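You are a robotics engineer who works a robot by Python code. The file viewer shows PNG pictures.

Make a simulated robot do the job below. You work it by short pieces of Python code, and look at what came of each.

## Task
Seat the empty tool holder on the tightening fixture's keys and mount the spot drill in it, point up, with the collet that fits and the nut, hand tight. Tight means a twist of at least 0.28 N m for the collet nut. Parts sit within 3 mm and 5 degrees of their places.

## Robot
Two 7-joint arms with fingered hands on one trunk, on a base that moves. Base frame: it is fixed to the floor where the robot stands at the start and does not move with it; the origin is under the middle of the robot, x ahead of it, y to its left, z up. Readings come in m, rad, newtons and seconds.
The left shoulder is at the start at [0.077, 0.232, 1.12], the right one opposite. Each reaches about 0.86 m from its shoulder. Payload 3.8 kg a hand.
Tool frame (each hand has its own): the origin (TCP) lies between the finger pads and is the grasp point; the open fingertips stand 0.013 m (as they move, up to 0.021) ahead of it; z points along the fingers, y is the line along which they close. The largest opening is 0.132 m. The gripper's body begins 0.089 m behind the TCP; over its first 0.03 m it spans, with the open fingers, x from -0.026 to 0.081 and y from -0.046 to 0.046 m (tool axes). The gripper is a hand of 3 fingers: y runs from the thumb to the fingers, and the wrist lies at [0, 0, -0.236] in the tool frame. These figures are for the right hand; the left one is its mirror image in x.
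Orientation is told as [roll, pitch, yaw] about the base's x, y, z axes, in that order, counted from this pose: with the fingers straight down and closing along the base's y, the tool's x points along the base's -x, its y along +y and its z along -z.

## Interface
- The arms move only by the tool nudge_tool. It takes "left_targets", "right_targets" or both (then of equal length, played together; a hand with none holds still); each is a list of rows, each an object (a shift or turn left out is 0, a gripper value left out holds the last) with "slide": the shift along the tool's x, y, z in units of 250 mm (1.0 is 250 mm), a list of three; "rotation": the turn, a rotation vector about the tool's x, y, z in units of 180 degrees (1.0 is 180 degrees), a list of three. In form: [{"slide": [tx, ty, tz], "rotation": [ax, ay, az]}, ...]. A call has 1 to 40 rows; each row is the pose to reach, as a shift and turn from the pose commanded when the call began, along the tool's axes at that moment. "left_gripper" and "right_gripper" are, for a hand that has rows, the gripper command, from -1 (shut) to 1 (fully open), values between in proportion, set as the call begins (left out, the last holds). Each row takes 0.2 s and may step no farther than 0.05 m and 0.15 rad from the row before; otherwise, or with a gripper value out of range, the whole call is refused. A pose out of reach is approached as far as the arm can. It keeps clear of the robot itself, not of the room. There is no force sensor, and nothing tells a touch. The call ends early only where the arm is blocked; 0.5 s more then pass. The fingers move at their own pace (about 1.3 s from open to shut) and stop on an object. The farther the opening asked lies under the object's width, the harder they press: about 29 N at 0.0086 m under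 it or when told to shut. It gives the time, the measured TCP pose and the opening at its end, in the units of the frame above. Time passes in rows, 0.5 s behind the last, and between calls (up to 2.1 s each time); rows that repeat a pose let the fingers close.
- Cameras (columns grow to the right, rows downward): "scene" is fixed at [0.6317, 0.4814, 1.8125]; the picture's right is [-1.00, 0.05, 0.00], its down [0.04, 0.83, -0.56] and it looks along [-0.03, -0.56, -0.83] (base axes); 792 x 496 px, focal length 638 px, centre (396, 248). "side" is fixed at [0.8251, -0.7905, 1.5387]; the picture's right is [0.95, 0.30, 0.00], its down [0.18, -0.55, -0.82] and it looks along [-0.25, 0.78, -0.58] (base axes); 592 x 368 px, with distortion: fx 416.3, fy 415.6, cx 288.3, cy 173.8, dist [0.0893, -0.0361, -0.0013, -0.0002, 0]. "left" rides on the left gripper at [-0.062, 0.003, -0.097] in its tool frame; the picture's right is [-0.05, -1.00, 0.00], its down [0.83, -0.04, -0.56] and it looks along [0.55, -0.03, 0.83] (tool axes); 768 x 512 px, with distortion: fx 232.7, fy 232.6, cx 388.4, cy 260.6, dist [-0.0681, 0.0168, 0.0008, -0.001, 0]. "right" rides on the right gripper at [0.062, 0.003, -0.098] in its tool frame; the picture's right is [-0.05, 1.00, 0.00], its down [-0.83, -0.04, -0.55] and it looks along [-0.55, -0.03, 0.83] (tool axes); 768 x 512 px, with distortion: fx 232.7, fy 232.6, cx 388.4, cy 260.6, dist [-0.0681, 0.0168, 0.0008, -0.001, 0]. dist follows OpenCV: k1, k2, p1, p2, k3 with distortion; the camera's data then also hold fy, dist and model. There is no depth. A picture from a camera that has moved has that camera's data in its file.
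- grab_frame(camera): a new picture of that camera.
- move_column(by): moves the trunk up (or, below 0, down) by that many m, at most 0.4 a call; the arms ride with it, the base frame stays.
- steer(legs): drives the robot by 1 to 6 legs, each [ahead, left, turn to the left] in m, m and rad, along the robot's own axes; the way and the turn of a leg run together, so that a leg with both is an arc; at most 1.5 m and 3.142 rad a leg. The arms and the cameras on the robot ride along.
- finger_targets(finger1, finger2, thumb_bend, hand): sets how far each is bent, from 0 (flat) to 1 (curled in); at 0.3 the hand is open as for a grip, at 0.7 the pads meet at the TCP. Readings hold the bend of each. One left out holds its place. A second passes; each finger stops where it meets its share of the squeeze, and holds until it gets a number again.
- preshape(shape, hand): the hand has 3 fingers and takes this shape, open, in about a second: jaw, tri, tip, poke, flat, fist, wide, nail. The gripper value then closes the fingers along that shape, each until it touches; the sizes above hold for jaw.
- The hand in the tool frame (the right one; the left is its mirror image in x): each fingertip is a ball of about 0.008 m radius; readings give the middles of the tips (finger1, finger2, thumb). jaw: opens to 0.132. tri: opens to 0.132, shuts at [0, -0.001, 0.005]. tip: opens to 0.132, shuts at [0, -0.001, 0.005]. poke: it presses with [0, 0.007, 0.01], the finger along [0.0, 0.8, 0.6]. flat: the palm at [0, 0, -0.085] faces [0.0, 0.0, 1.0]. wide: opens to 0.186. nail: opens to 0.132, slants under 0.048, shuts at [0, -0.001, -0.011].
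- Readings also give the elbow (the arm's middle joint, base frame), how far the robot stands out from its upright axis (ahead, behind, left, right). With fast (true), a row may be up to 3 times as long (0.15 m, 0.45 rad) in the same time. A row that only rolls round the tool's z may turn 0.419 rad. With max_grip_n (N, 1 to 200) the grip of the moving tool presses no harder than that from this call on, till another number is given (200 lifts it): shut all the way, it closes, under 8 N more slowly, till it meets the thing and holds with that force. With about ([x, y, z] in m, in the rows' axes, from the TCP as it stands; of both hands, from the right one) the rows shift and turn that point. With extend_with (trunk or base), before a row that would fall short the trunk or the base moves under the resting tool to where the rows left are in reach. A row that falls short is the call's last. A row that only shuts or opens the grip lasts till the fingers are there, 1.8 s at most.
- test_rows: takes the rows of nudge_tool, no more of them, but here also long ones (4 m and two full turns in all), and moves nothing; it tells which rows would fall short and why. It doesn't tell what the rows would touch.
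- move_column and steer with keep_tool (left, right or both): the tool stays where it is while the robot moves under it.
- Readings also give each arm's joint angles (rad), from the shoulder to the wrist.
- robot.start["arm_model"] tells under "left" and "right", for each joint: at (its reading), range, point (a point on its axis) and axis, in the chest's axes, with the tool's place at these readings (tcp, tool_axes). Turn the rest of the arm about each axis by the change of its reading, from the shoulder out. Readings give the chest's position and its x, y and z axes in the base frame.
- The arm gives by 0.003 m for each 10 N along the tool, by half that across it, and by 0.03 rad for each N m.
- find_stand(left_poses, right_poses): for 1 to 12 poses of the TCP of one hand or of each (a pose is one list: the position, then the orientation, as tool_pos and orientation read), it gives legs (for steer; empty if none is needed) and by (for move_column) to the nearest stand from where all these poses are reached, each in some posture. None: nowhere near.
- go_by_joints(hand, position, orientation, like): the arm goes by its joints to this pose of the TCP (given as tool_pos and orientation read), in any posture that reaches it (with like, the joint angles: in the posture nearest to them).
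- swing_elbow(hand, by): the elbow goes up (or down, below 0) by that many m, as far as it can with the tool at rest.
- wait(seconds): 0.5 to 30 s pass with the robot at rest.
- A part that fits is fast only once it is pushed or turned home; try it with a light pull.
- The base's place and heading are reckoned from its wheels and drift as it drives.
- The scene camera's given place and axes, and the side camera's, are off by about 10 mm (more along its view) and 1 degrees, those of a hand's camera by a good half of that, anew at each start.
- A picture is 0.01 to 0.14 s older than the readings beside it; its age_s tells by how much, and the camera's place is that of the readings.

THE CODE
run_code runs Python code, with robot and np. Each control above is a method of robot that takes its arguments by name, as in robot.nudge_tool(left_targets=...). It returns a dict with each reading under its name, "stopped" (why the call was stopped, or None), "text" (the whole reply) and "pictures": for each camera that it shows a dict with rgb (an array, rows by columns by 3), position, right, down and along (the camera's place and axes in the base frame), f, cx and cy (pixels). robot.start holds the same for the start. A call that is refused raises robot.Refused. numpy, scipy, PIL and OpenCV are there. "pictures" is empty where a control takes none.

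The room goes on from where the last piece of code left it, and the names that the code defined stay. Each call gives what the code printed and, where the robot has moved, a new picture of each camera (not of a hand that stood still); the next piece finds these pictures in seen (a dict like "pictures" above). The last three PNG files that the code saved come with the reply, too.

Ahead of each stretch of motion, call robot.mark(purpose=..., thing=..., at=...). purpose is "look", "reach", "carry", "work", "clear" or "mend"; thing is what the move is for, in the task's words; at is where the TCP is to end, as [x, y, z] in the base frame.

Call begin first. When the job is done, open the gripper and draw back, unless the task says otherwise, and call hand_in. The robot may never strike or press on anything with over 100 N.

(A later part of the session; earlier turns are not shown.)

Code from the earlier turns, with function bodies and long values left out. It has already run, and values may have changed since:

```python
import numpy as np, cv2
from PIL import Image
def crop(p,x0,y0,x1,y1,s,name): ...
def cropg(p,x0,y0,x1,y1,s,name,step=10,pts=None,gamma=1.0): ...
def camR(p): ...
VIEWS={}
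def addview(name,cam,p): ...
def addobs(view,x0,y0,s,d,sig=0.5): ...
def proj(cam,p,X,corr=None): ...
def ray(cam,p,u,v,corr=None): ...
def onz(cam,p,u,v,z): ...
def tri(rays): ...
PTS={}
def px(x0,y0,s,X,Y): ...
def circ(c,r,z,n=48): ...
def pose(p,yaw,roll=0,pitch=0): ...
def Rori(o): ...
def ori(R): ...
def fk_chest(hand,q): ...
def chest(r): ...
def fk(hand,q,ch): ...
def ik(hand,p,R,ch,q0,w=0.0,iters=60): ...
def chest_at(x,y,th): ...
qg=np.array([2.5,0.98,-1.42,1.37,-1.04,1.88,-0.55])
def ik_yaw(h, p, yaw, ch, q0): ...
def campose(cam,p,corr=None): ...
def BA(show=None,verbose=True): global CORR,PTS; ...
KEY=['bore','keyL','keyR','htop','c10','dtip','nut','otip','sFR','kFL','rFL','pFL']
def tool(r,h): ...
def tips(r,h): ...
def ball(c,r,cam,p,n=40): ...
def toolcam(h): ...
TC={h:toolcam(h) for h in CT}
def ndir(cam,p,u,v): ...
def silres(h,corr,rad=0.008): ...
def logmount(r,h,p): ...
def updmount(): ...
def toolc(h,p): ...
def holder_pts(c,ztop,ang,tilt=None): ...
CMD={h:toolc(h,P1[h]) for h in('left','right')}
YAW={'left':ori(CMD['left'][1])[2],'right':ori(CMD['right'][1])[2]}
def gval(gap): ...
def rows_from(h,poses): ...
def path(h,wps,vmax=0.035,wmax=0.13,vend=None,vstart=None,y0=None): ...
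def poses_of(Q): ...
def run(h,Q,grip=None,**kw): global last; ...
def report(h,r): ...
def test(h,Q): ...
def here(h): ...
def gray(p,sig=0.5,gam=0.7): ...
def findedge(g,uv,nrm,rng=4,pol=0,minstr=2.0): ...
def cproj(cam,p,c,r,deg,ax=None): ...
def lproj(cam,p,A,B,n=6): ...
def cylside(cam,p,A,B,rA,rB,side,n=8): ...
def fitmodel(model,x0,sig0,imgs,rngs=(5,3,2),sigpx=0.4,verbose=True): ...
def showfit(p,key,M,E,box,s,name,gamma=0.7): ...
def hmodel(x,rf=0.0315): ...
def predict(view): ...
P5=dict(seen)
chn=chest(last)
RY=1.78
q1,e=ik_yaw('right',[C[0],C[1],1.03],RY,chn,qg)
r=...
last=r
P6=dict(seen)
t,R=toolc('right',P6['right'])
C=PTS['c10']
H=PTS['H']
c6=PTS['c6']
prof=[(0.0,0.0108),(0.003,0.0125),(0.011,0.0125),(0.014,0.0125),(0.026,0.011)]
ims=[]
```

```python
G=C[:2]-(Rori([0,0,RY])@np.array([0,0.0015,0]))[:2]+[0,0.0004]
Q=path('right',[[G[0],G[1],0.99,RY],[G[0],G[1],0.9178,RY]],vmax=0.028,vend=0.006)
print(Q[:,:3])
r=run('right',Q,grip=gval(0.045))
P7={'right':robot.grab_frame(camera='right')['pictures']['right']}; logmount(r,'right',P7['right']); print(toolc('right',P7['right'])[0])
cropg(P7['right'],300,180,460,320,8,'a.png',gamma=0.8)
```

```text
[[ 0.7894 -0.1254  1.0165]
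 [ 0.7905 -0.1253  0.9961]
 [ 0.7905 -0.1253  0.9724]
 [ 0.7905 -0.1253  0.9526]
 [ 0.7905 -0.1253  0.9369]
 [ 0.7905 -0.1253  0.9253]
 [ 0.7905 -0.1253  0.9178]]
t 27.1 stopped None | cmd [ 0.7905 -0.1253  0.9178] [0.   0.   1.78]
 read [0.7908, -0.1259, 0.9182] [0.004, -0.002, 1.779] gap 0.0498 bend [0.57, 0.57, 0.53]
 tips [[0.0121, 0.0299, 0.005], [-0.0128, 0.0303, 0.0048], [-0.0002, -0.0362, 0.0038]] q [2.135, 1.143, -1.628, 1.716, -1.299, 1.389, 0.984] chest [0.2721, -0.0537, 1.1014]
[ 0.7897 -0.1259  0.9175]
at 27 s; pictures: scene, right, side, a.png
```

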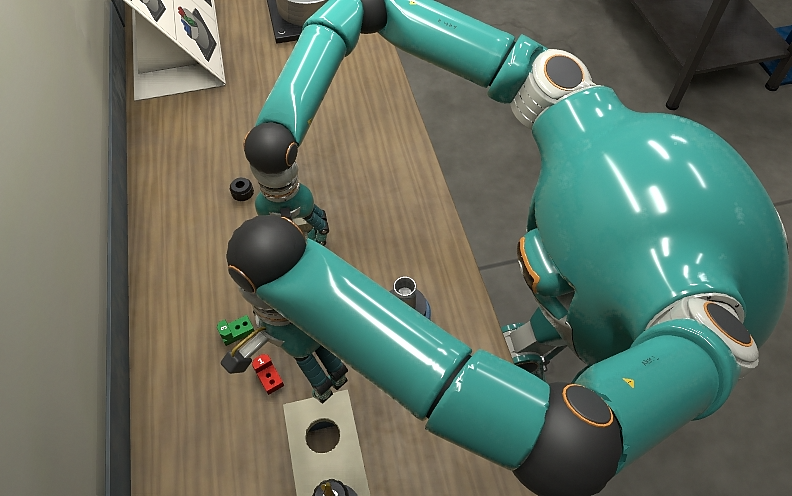

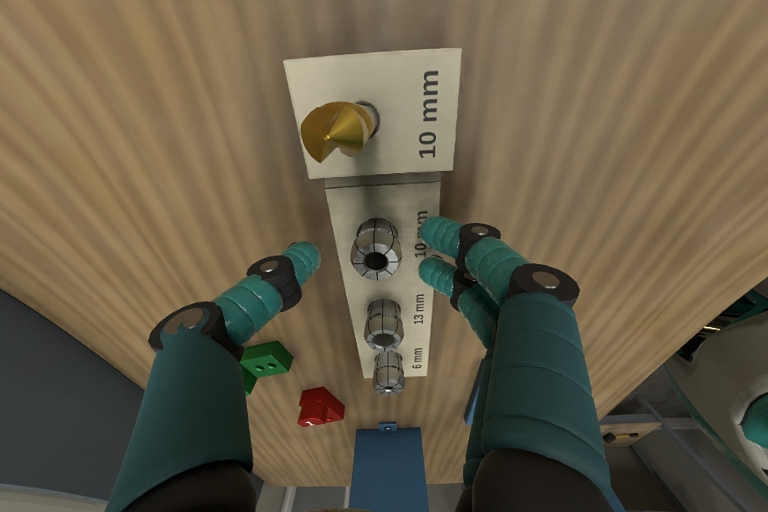

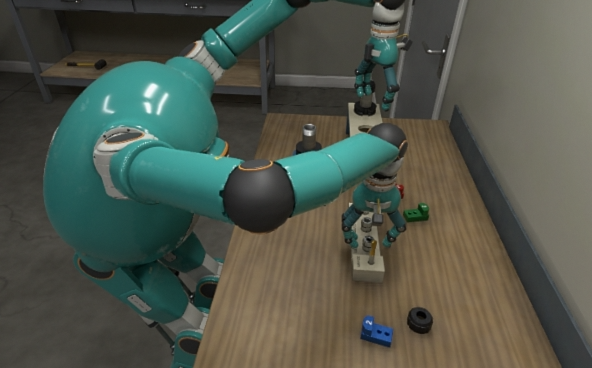

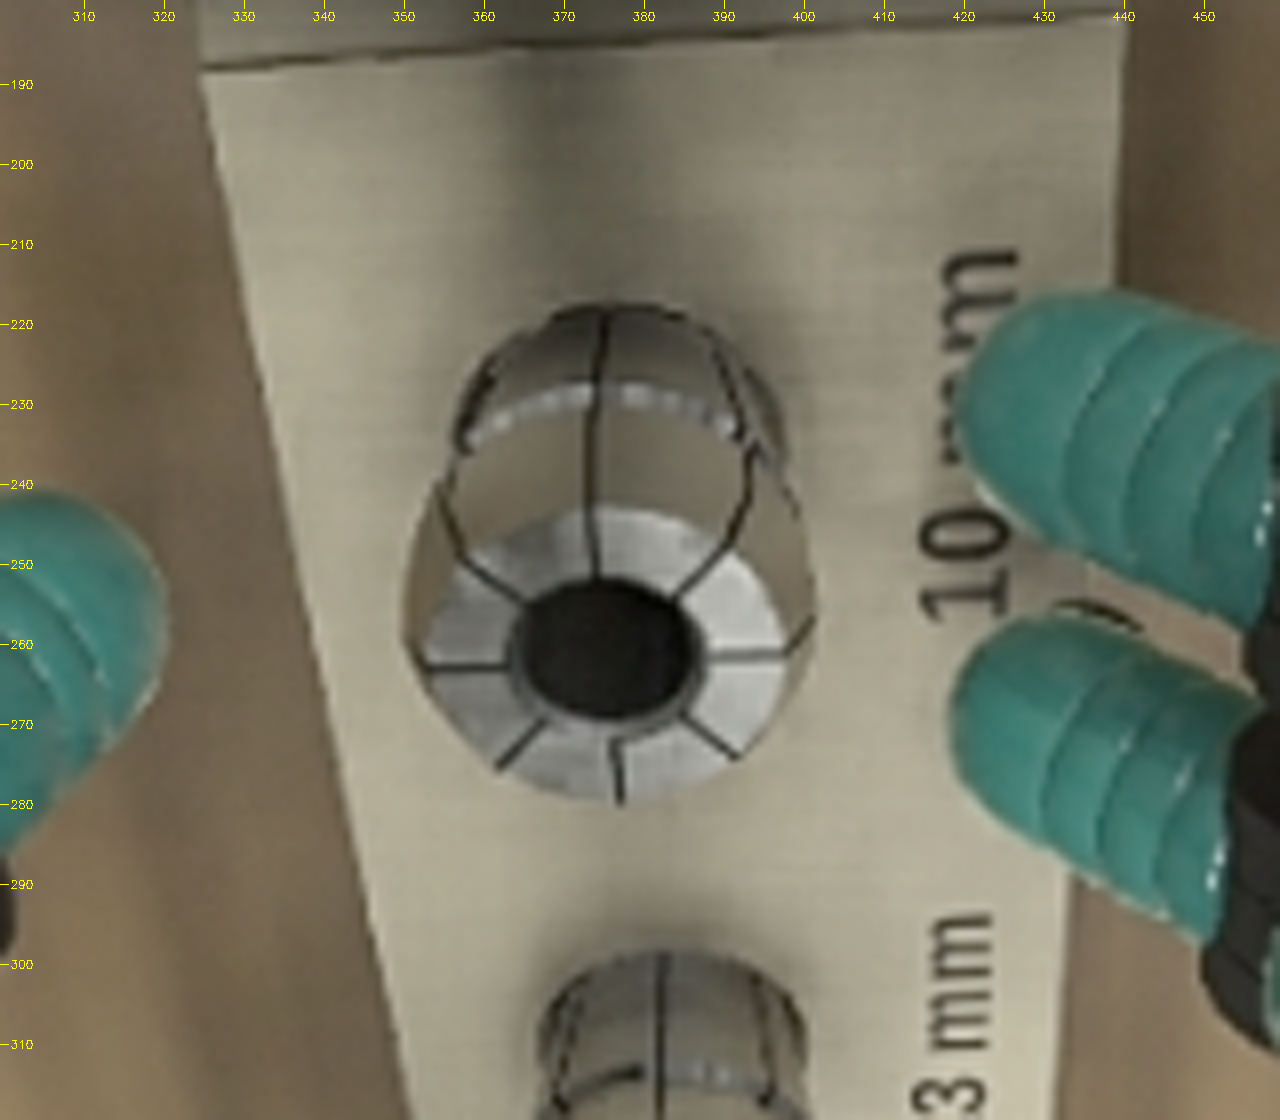

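```python
TR=('right',TC['right'])
pts=np.concatenate([ball(np.array(c),0.008,*TR) for c in last['right_fingertips']])
cropg(P7['right'],240,200,520,320,5,'a.png',gamma=0.8,pts=pts)
addview('right7','right',P7['right'])
addobs('right7',300,180,8,dict(c10=(606,654)),0.4)
cropg(P7['right'],275,40,470,190,7,'b.png',pts=predict('right7'))
u,v=px(300,180,8,606,654)
for z in(-0.003,-0.0015,0): print(onz(*TR,u,v,z))
```

```text
[ 0.0007  0.0008 -0.003 ]
[-0.0003  0.0006 -0.0015]
[-0.0013  0.0005  0.    ]
at 27 s; pictures: a.png, b.png
```

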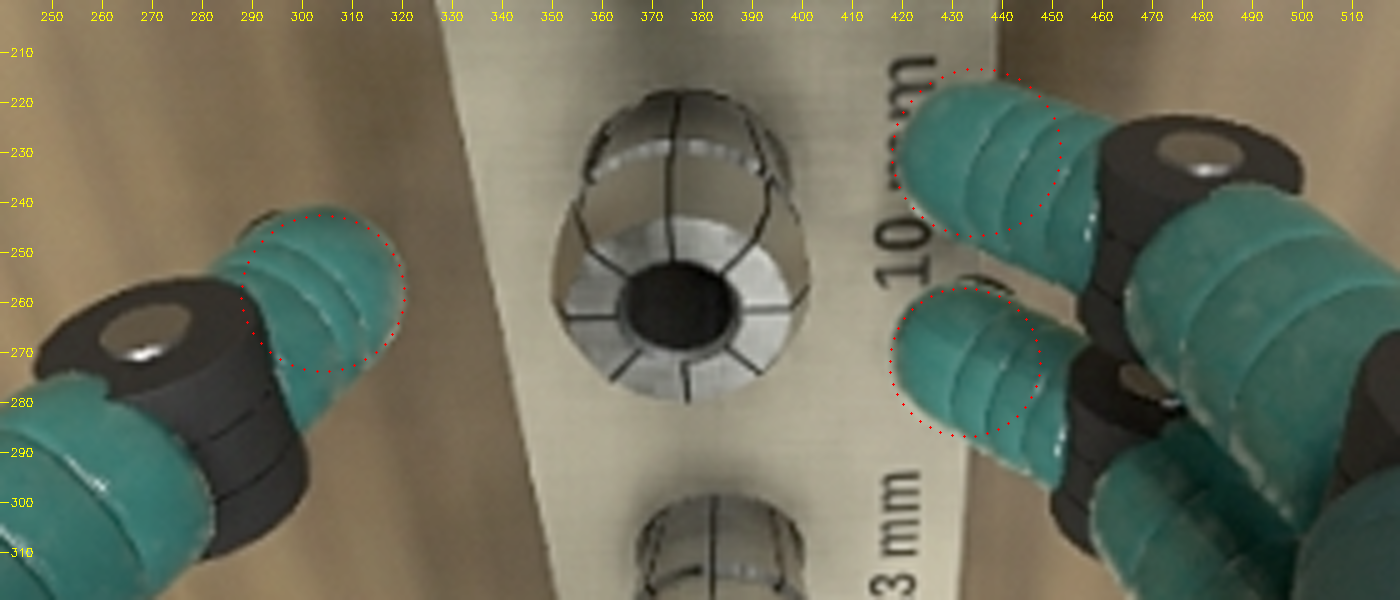

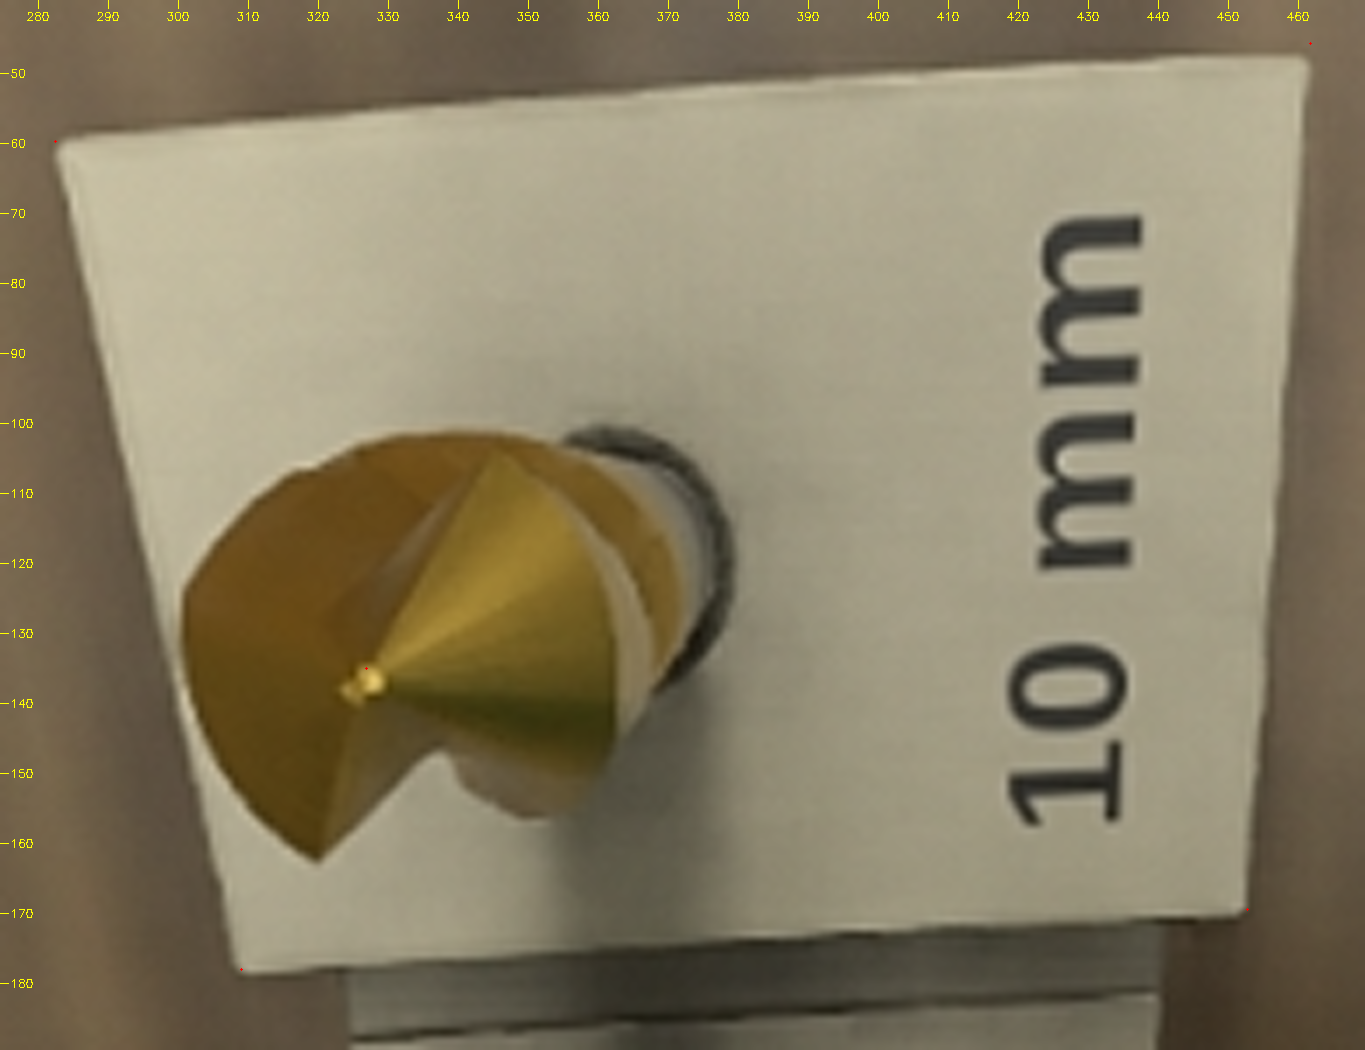

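```python
addobs('right7',275,40,7,dict(kFR=(55,143),kNR=(1310,57),kNL=(1247,912),kFL=(237,973),dtip=(364,686)),0.5)
r=run('right',[here('right')],grip=-1,max_grip_n=7)
P8={'right':robot.grab_frame(camera='right')['pictures']['right']}; logmount(r,'right',P8['right']); print(toolc('right',P8['right'])[0])
pts=np.concatenate([ball(np.array(c),0.008,*TR) for c in last['right_fingertips']])
cropg(P8['right'],300,180,460,320,8,'a.png',gamma=0.8,pts=pts)
```

```text
t 28.6 stopped None | cmd [ 0.7905 -0.1253  0.9178] [0.   0.   1.78]
 read [0.791, -0.1259, 0.9183] [0.004, -0.002, 1.779] gap 0.0182 bend [0.66, 0.65, 0.64]
 tips [[0.0115, 0.0157, 0.0053], [-0.0121, 0.0159, 0.0046], [0.0007, -0.0188, 0.0038]] q [2.135, 1.143, -1.628, 1.714, -1.299, 1.389, 0.984] chest [0.2722, -0.0537, 1.1014]
[ 0.7899 -0.1259  0.9176]
at 29 s; pictures: scene, right, side, a.png
```

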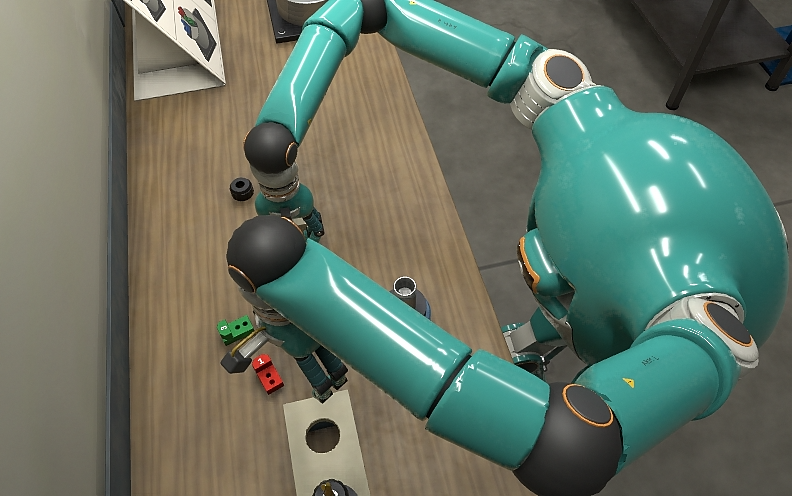

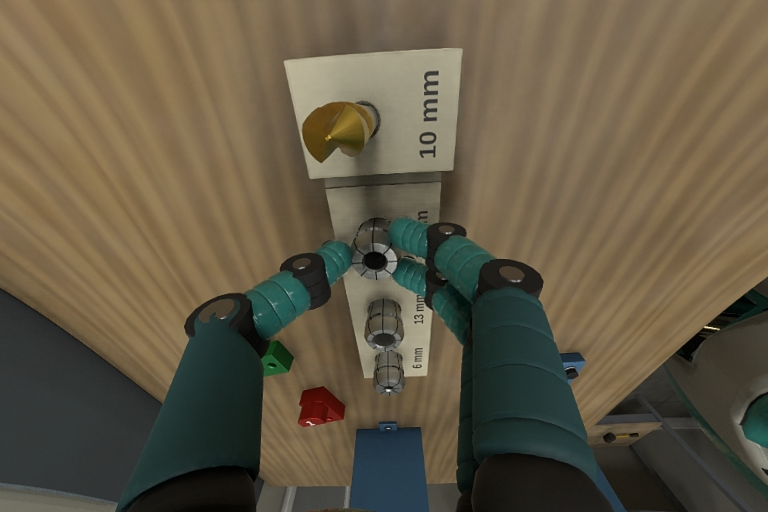

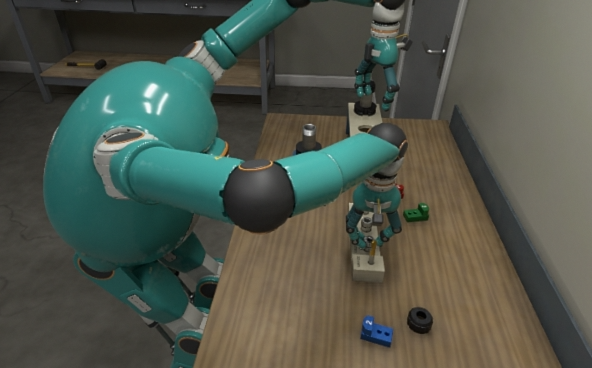

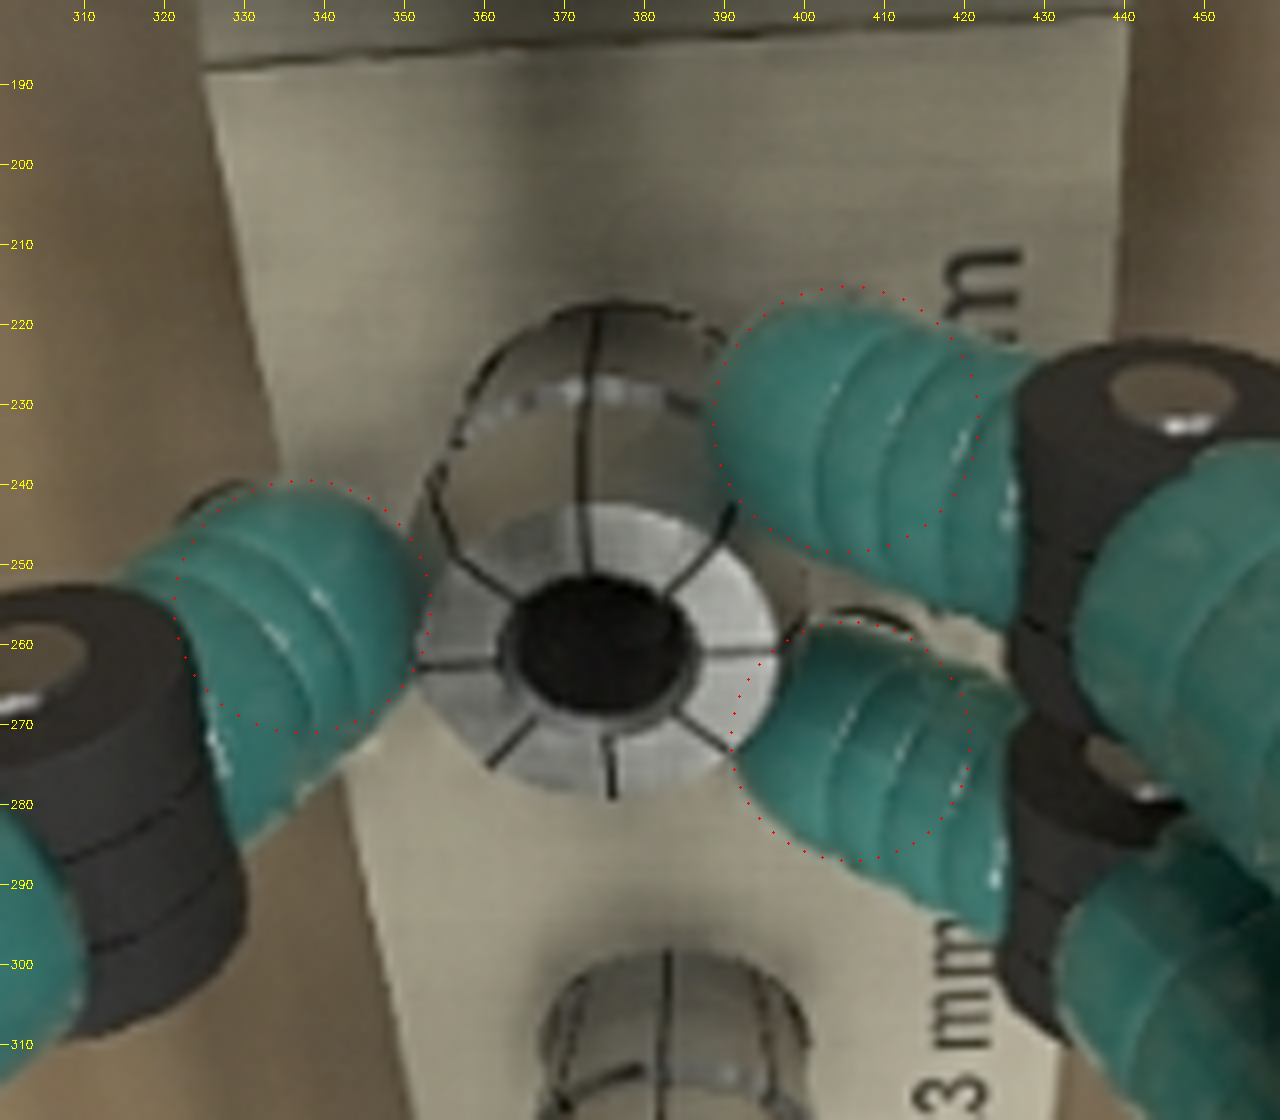

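```python
robot.mark(purpose='carry',thing='10 mm collet',at=[float(H[0]),float(H[1]),1.076])
c=here('right')
Q=path('right',[[c[0],c[1],0.945,RY],[c[0]-0.02,c[1]+0.02,1.04,RY],[H[0]+0.05,H[1]-0.048,1.125,RY],[H[0]+0.004,H[1]-0.004,1.125,RY],[H[0],H[1],1.107,RY]],vmax=0.035,vstart=0.005,vend=0.006)
print(Q[:,:3]); test('right',Q)
r=run('right',Q)
def snap(cams=('right','left','scene','side')):
    P={c:robot.grab_frame(camera=c)['pictures'][c] for c in cams}
    if 'right' in P:
        logmount(last,'right',P['right']); t,R=toolc('right',P['right']); print('cam tool',t,ori(R))
    return P
P9=snap()
cropg(P9['right'],300,170,460,320,8,'a.png',gamma=0.8)
cropg(P9['left'],335,345,435,465,9,'b.png',gamma=0.7)
cropg(P9['scene'],365,225,445,315,12,'c.png')
```

```text
[[ 0.7905 -0.1253  0.9274]
 [ 0.7905 -0.1253  0.9466]
 [ 0.7881 -0.1228  0.9753]
 [ 0.7815 -0.1162  1.0074]
 [ 0.7715 -0.1062  1.0378]
 [ 0.7562 -0.0915  1.0636]
 [ 0.7373 -0.0736  1.0846]
 [ 0.7163 -0.0539  1.1019]
 [ 0.6939 -0.0329  1.1153]
 [ 0.6704 -0.0107  1.1236]
 [ 0.6475  0.011   1.125 ]
 [ 0.6287  0.0289  1.125 ]
 [ 0.6141  0.0429  1.125 ]
 [ 0.6085  0.0485  1.1155]
 [ 0.6075  0.0495  1.107 ]]
15 rows: every row is in reach
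right fingertips at the last pose, as now bent (base frame): [[0.595, 0.035, 1.102], [0.589, 0.058, 1.102], [0.626, 0.053, 1.103]]
t 32.0 stopped None | cmd [0.6075 0.0495 1.107 ] [0.   0.   1.78]
 read [0.6063, 0.0478, 1.1065] [0.0, 0.0, 1.779] gap 0.0178 bend [0.66, 0.65, 0.64]
 tips [[0.0115, 0.0157, 0.0053], [-0.0121, 0.0159, 0.0046], [0.0007, -0.0188, 0.0038]] q [2.59, 0.75, -1.433, 1.676, -0.923, 1.606, 1.492] chest [0.2735, -0.055, 1.0985]
cam tool [0.6059 0.0479 1.1067] [ 0.0012 -0.0027  1.7788]
at 32 s; pictures: scene, right, side, a.png, b.png, c.png
```

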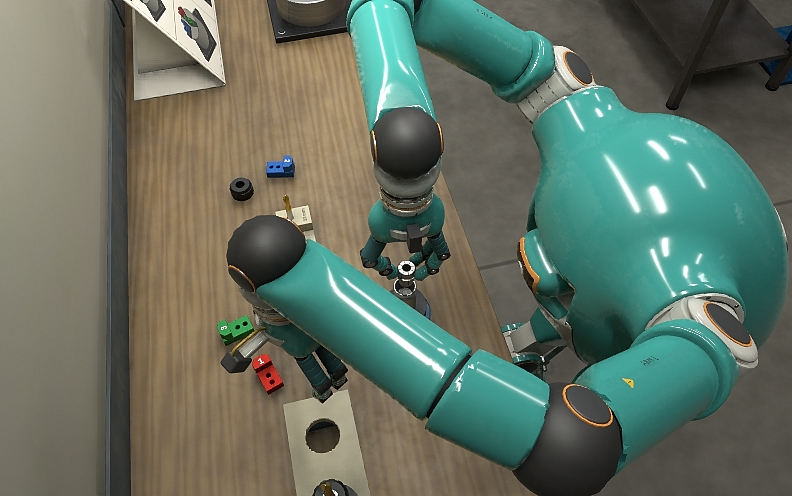

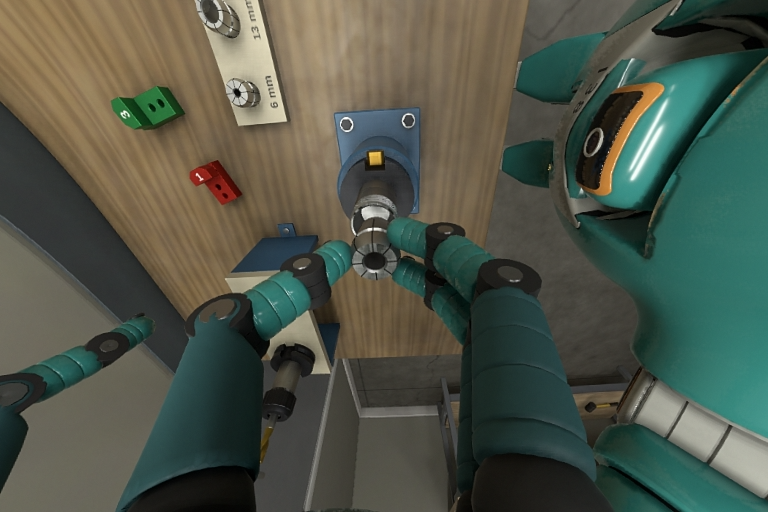

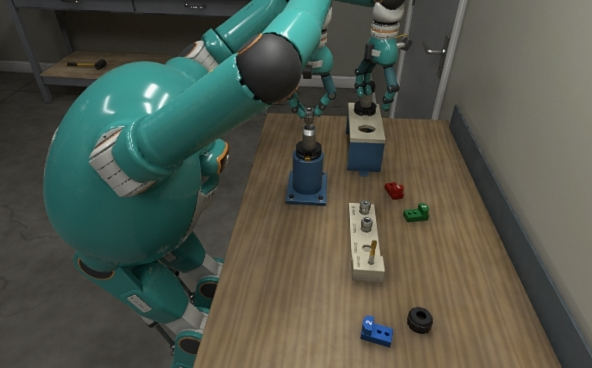

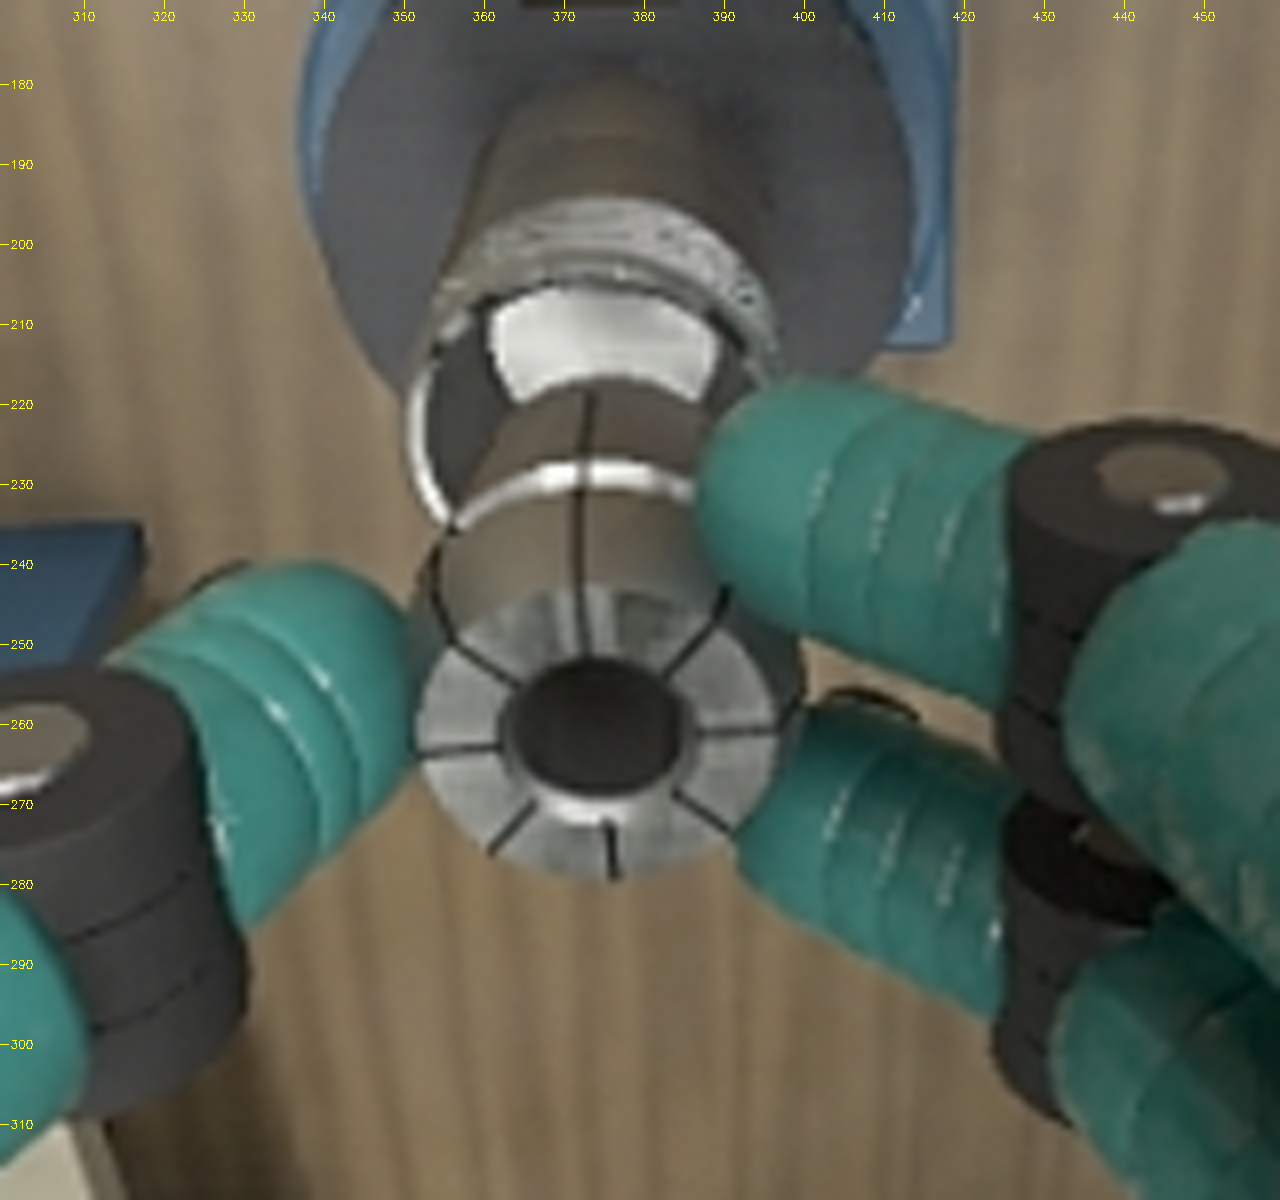

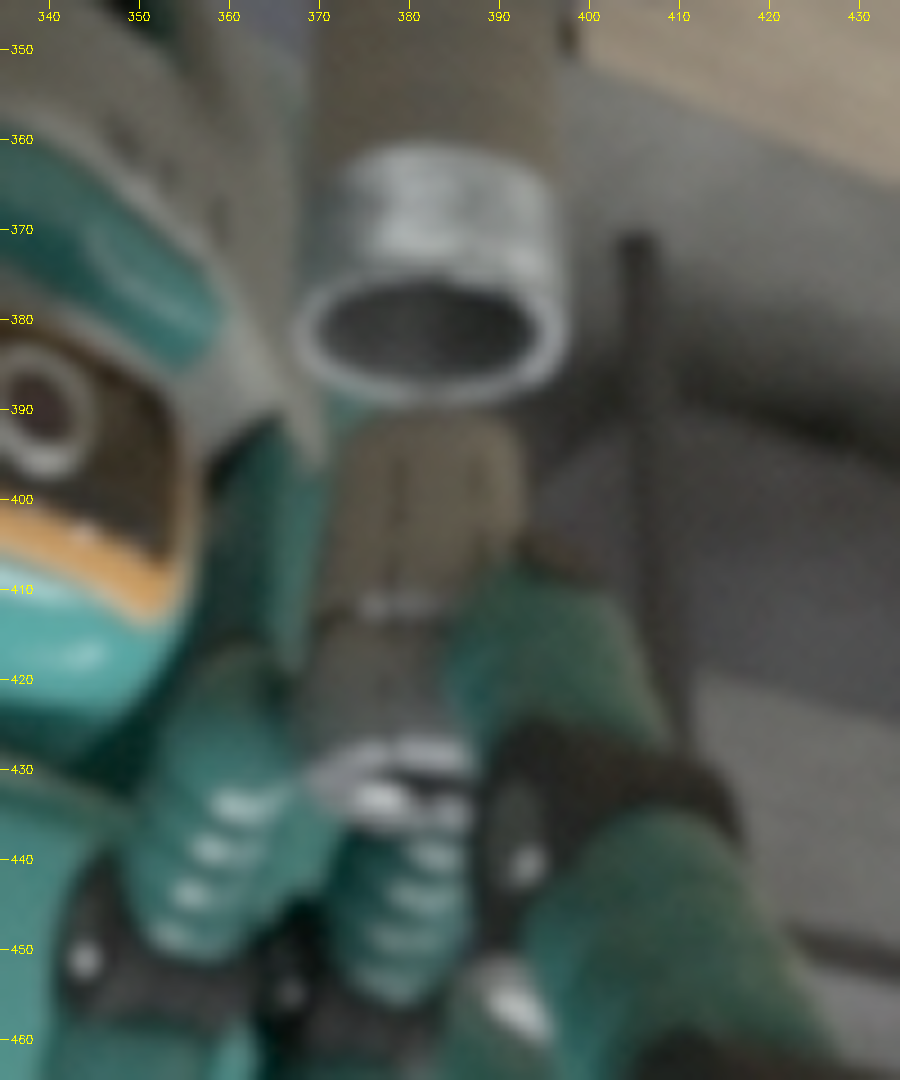

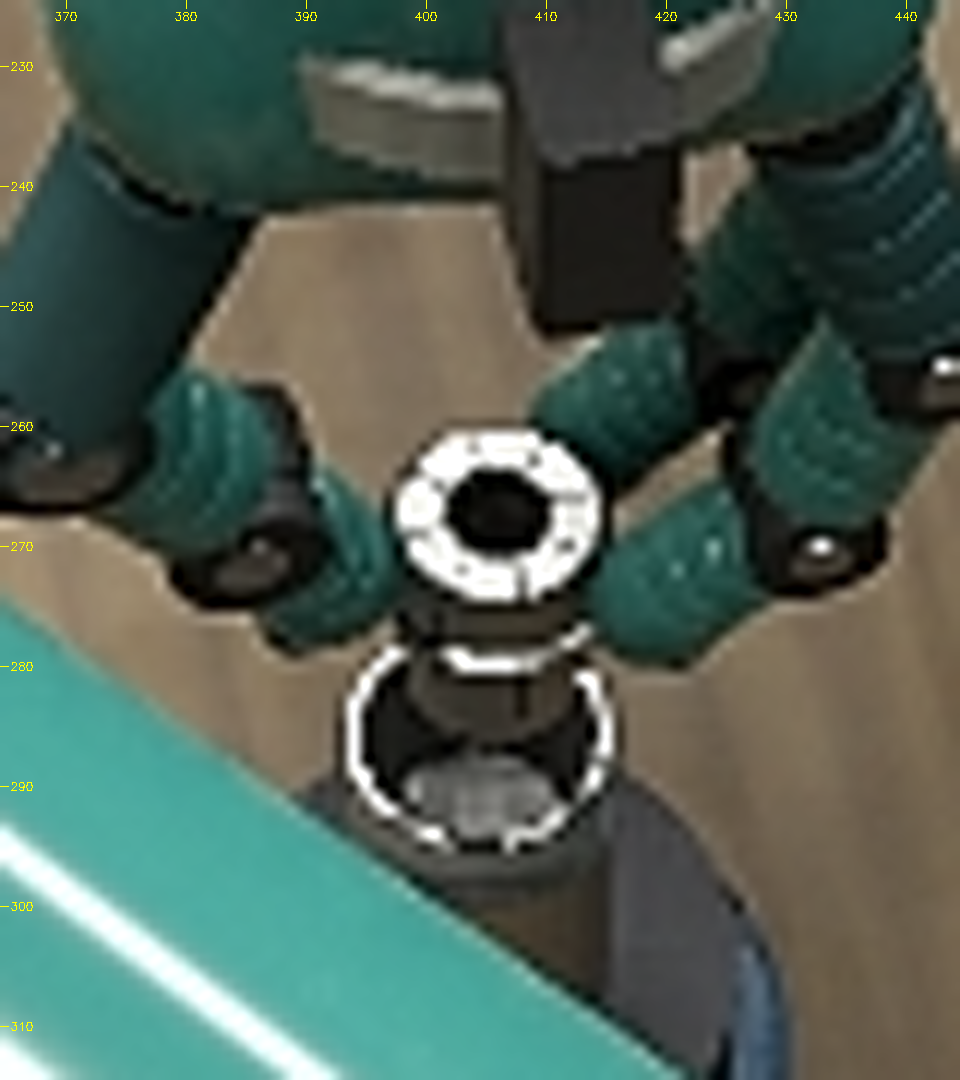

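```python
addview('right9','right',P9['right']); addview('scene9','scene',P9['scene']); addview('left9','left',P9['left'])
print(P9['left']['position'],P5['left']['position'])
a=cropg(P9['right'],325,100,430,180,8,None,pts=predict('right9')); b=cropg(P9['right'],105,60,300,140,5,None,pts=predict('right9'))
Image.fromarray(a).save('a.png'); Image.fromarray(b).save('b.png')
def shift(a,b,box):
    x0,y0,x1,y1=box; g=lambda p:cv2.cvtColor(p['rgb'],cv2.COLOR_RGB2GRAY).astype(np.float32)[y0:y1,x0:x1]
    A,B=g(a),g(b); w=np.eye(2,3,dtype=np.float32); _,w=cv2.findTransformECC(A,B,w,cv2.MOTION_TRANSLATION,(3,100,1e-6)); return w[:,2]
print(shift(P5['left'],P9['left'],(330,228,440,340)))
```

```text
[0.7793 0.2193 1.196 ] [0.7797 0.219  1.1952]
[0.1408 0.1114]
at 32 s; pictures: a.png, b.png
```

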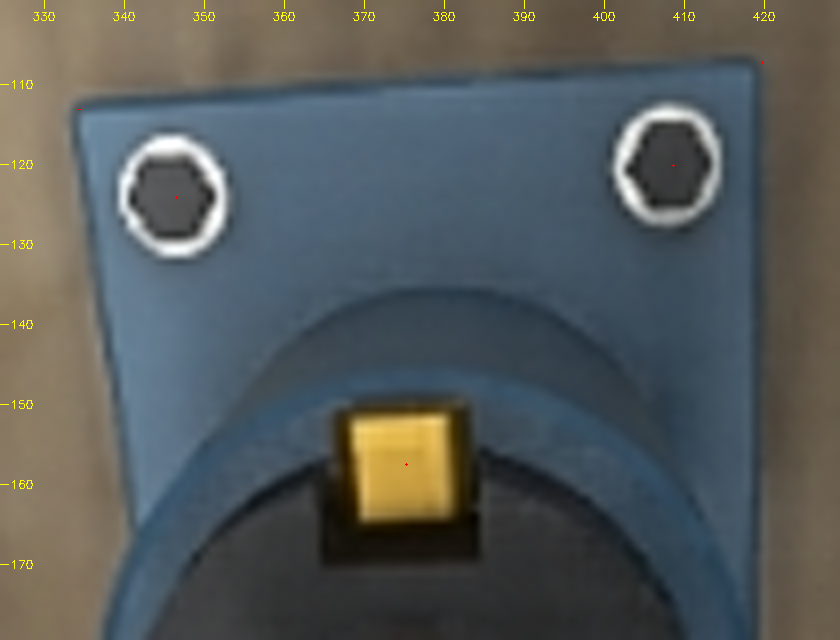

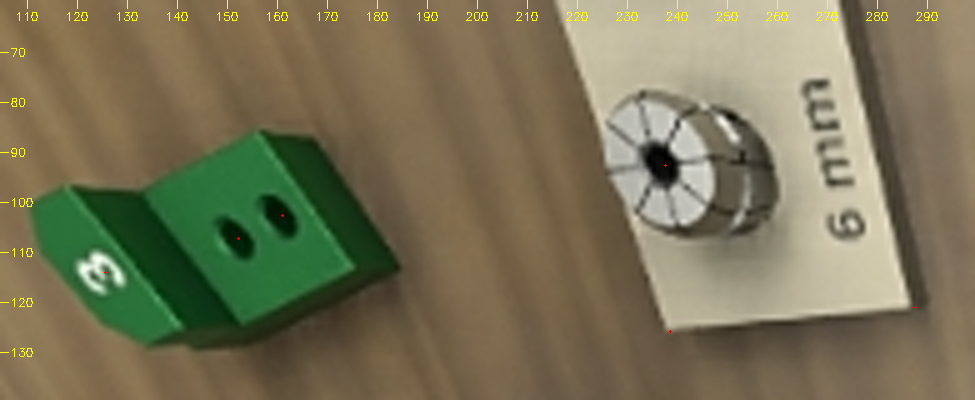

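```python
addobs('right9',325,100,8,dict(pFR=(73,104),pNR=(760,60),bFR=(171,197),bNR=(668,164),keyR=(403,467)),0.4)
addobs('right9',105,60,5,dict(c6=(661,164),rFL=(667,329),rNL=(911,307),gh1=(235,238),gh2=(277,216)),0.4)
addobs('right9',300,170,8,dict(ct9=(600,733)),0.3); addobs('scene9',365,225,12,dict(ct9=(499,510)),0.3)
addobs('left5',335,345,9,dict(ct9=(400,784)),0.8)
del VIEWS['left9']
updmount(); BA(['H','ct9','bore','c10','dtip','nut'])
H=PTS['H']; print('offset',PTS['ct9']-H)
t,R=campose('right',P9['right']); Rt=R@campose(*TR)[1].T; pt=t-Rt@campose(*TR)[0]; print('tool by BA',pt,ori(Rt),'collet top in tool',Rt.T@(PTS['ct9']-pt))
ct=PTS['ct9']
prof=[(0,0.0108),(0.0325,0.009)]
pts=np.concatenate([circ(ct,r_,ct[2]-d,24) for d,r_ in prof]+[circ(H,0.0135,H[2],36)])
a=cropg(P9['left'],355,360,410,445,10,None,gamma=0.7,pts=proj(*VIEWS['left5'],pts)); b=cropg(P9['right'],335,195,415,280,10,None,pts=proj(*VIEWS['right9'],pts))
Image.fromarray(np.hstack([a,b])).save('a.png')
```

```text
scene [ 0.0079  0.0069 -0.0139 -0.0037 -0.019  -0.0141] [0.0019 0.0022 0.0018 0.0021 0.002  0.002 ]
side [-0.0013 -0.0056  0.0091 -0.0008 -0.0009 -0.0015] [0.0027 0.0033 0.0022 0.0032 0.0027 0.0024]
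left [-0.0024  0.0002  0.0087 -0.0018  0.0012  0.0045] [0.0003 0.0003 0.0004 0.002  0.0016 0.0016]
right [ 0.0059 -0.0015  0.001   0.0029  0.0095 -0.0041] [0.0004 0.0003 0.0004 0.0016 0.0018 0.0016]
drift [-0.0013  0.0029  0.0029]
H [0.6076 0.0495 1.0634] [0.5 0.7 0.7]
bore [0.607  0.049  0.9905] [0.5 0.6 0.8]
c10 [ 0.7893 -0.126   0.9192] [0.5 0.5 0.6]
ct9 [0.6054 0.0478 1.1083] [0.4 0.5 0.6]
dtip [ 0.8024 -0.1847  0.9757] [0.5 0.5 0.7]
nut [ 0.9031 -0.2705  0.9064] [0.9 0.9 1.1]
scene0 rms 0.19 [] []
right0 rms 0.26 [ 0.2  0.2 -0.1 -0.3  1.2  0.8] []
left0 rms 0.27 [ 0.1  0.1  0.2 -0.5  0.7  0.4] []
side0 rms 0.21 [] []
left1 rms 0.24 [-0.   0.2  0.2  0.2  0.8 -1.6] []
right1 rms 0.23 [-0.2 -0.1 -0.1  0.7 -0.7  0.9] [('pNR', array([ 0.9, -0.2])), ('dtip', array([0.1, 0.8]))]
left2 rms 0.62 [-0.3 -0.5 -0.3  3.1 -1.4  1. ] [('keyR', array([-0.7,  1.9]))]
left3 rms 0.15 [-0.6 -0.4 -0.1  0.4  0.4 -2.1] []
left5 rms 0.4 [-0.2  0.5 -0.2 -3.2 -1.6 -0.3] []
scene5 rms 0.15 [] []
side5 rms 0.05 [] []
right6 rms 0.14 [ 0.1  0.1  0.6  0.2 -0.6  1.6] []
right7 rms 0.11 [-0.  -0.1 -0.1 -0.2  0.3 -0.5] []
right9 rms 0.14 [ 0.3 -0.   0.  -0.3  0.4  0.7] []
scene9 rms 0.1 [] []
offset [-0.0022 -0.0017  0.0449]
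tool by BA [0.6058 0.0478 1.1066] [ 0.0018 -0.0019  1.7782] collet top in tool [-0.0001  0.0004 -0.0017]
at 32 s; pictures: a.png
```

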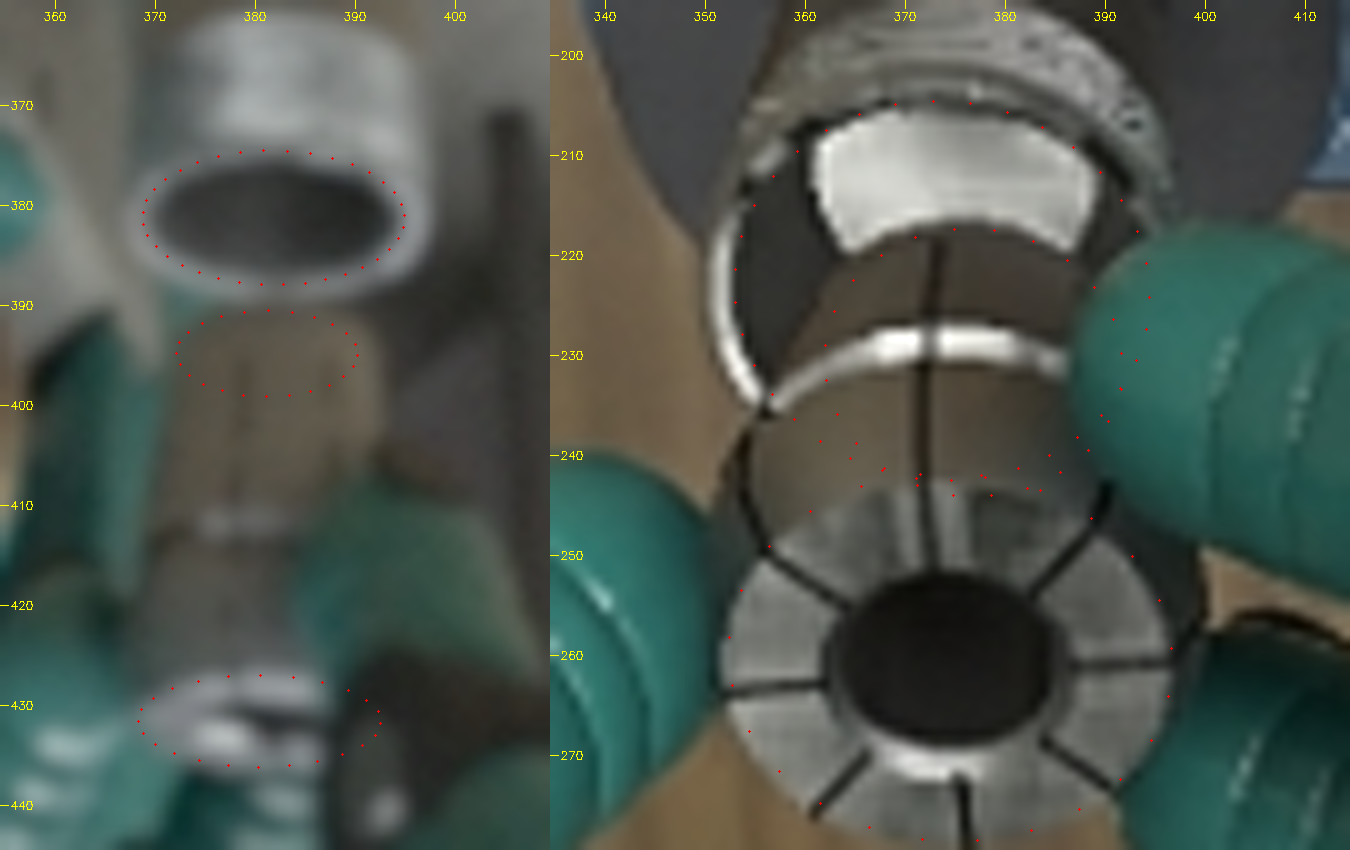

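```python
c=here('right'); T=np.array(c[:2])+[0.0020,0.0019]
Q=path('right',[[T[0],T[1],1.099,RY],[T[0],T[1],1.0775,RY]],vmax=0.008,vend=0.003)
print(Q[:,:3])
r=run('right',Q)
P10=snap()
a=cropg(P10['right'],320,190,430,300,7,None,gamma=0.8); b=cropg(P10['left'],345,345,422,422,10,None,gamma=0.7)
Image.fromarray(np.hstack([a,b])).save('a.png')
a=cropg(P10['scene'],380,260,430,310,14,None); b=cropg(P10['side'],285,100,335,150,14,None,gamma=0.6)
Image.fromarray(np.hstack([a,b])).save('b.png')
```

```text
[[0.6087 0.0506 1.1035]
 [0.6095 0.0514 1.0978]
 [0.6095 0.0514 1.091 ]
 [0.6095 0.0514 1.0853]
 [0.6095 0.0514 1.0808]
 [0.6095 0.0514 1.0775]]
t 33.7 stopped None | cmd [0.6095 0.0514 1.0775] [0.   0.   1.78]
 read [0.6084, 0.0511, 1.0778] [0.0, 0.0, 1.779] gap 0.0176 bend [0.66, 0.65, 0.64]
 tips [[0.0115, 0.0157, 0.0053], [-0.0121, 0.0159, 0.0046], [0.0007, -0.0188, 0.0038]] q [2.548, 0.744, -1.454, 1.721, -0.967, 1.552, 1.511] chest [0.2734, -0.0551, 1.0986]
cam tool [0.6089 0.0504 1.0775] [ 0.0026 -0.001   1.7806]
at 34 s; pictures: scene, right, side, a.png, b.png
```

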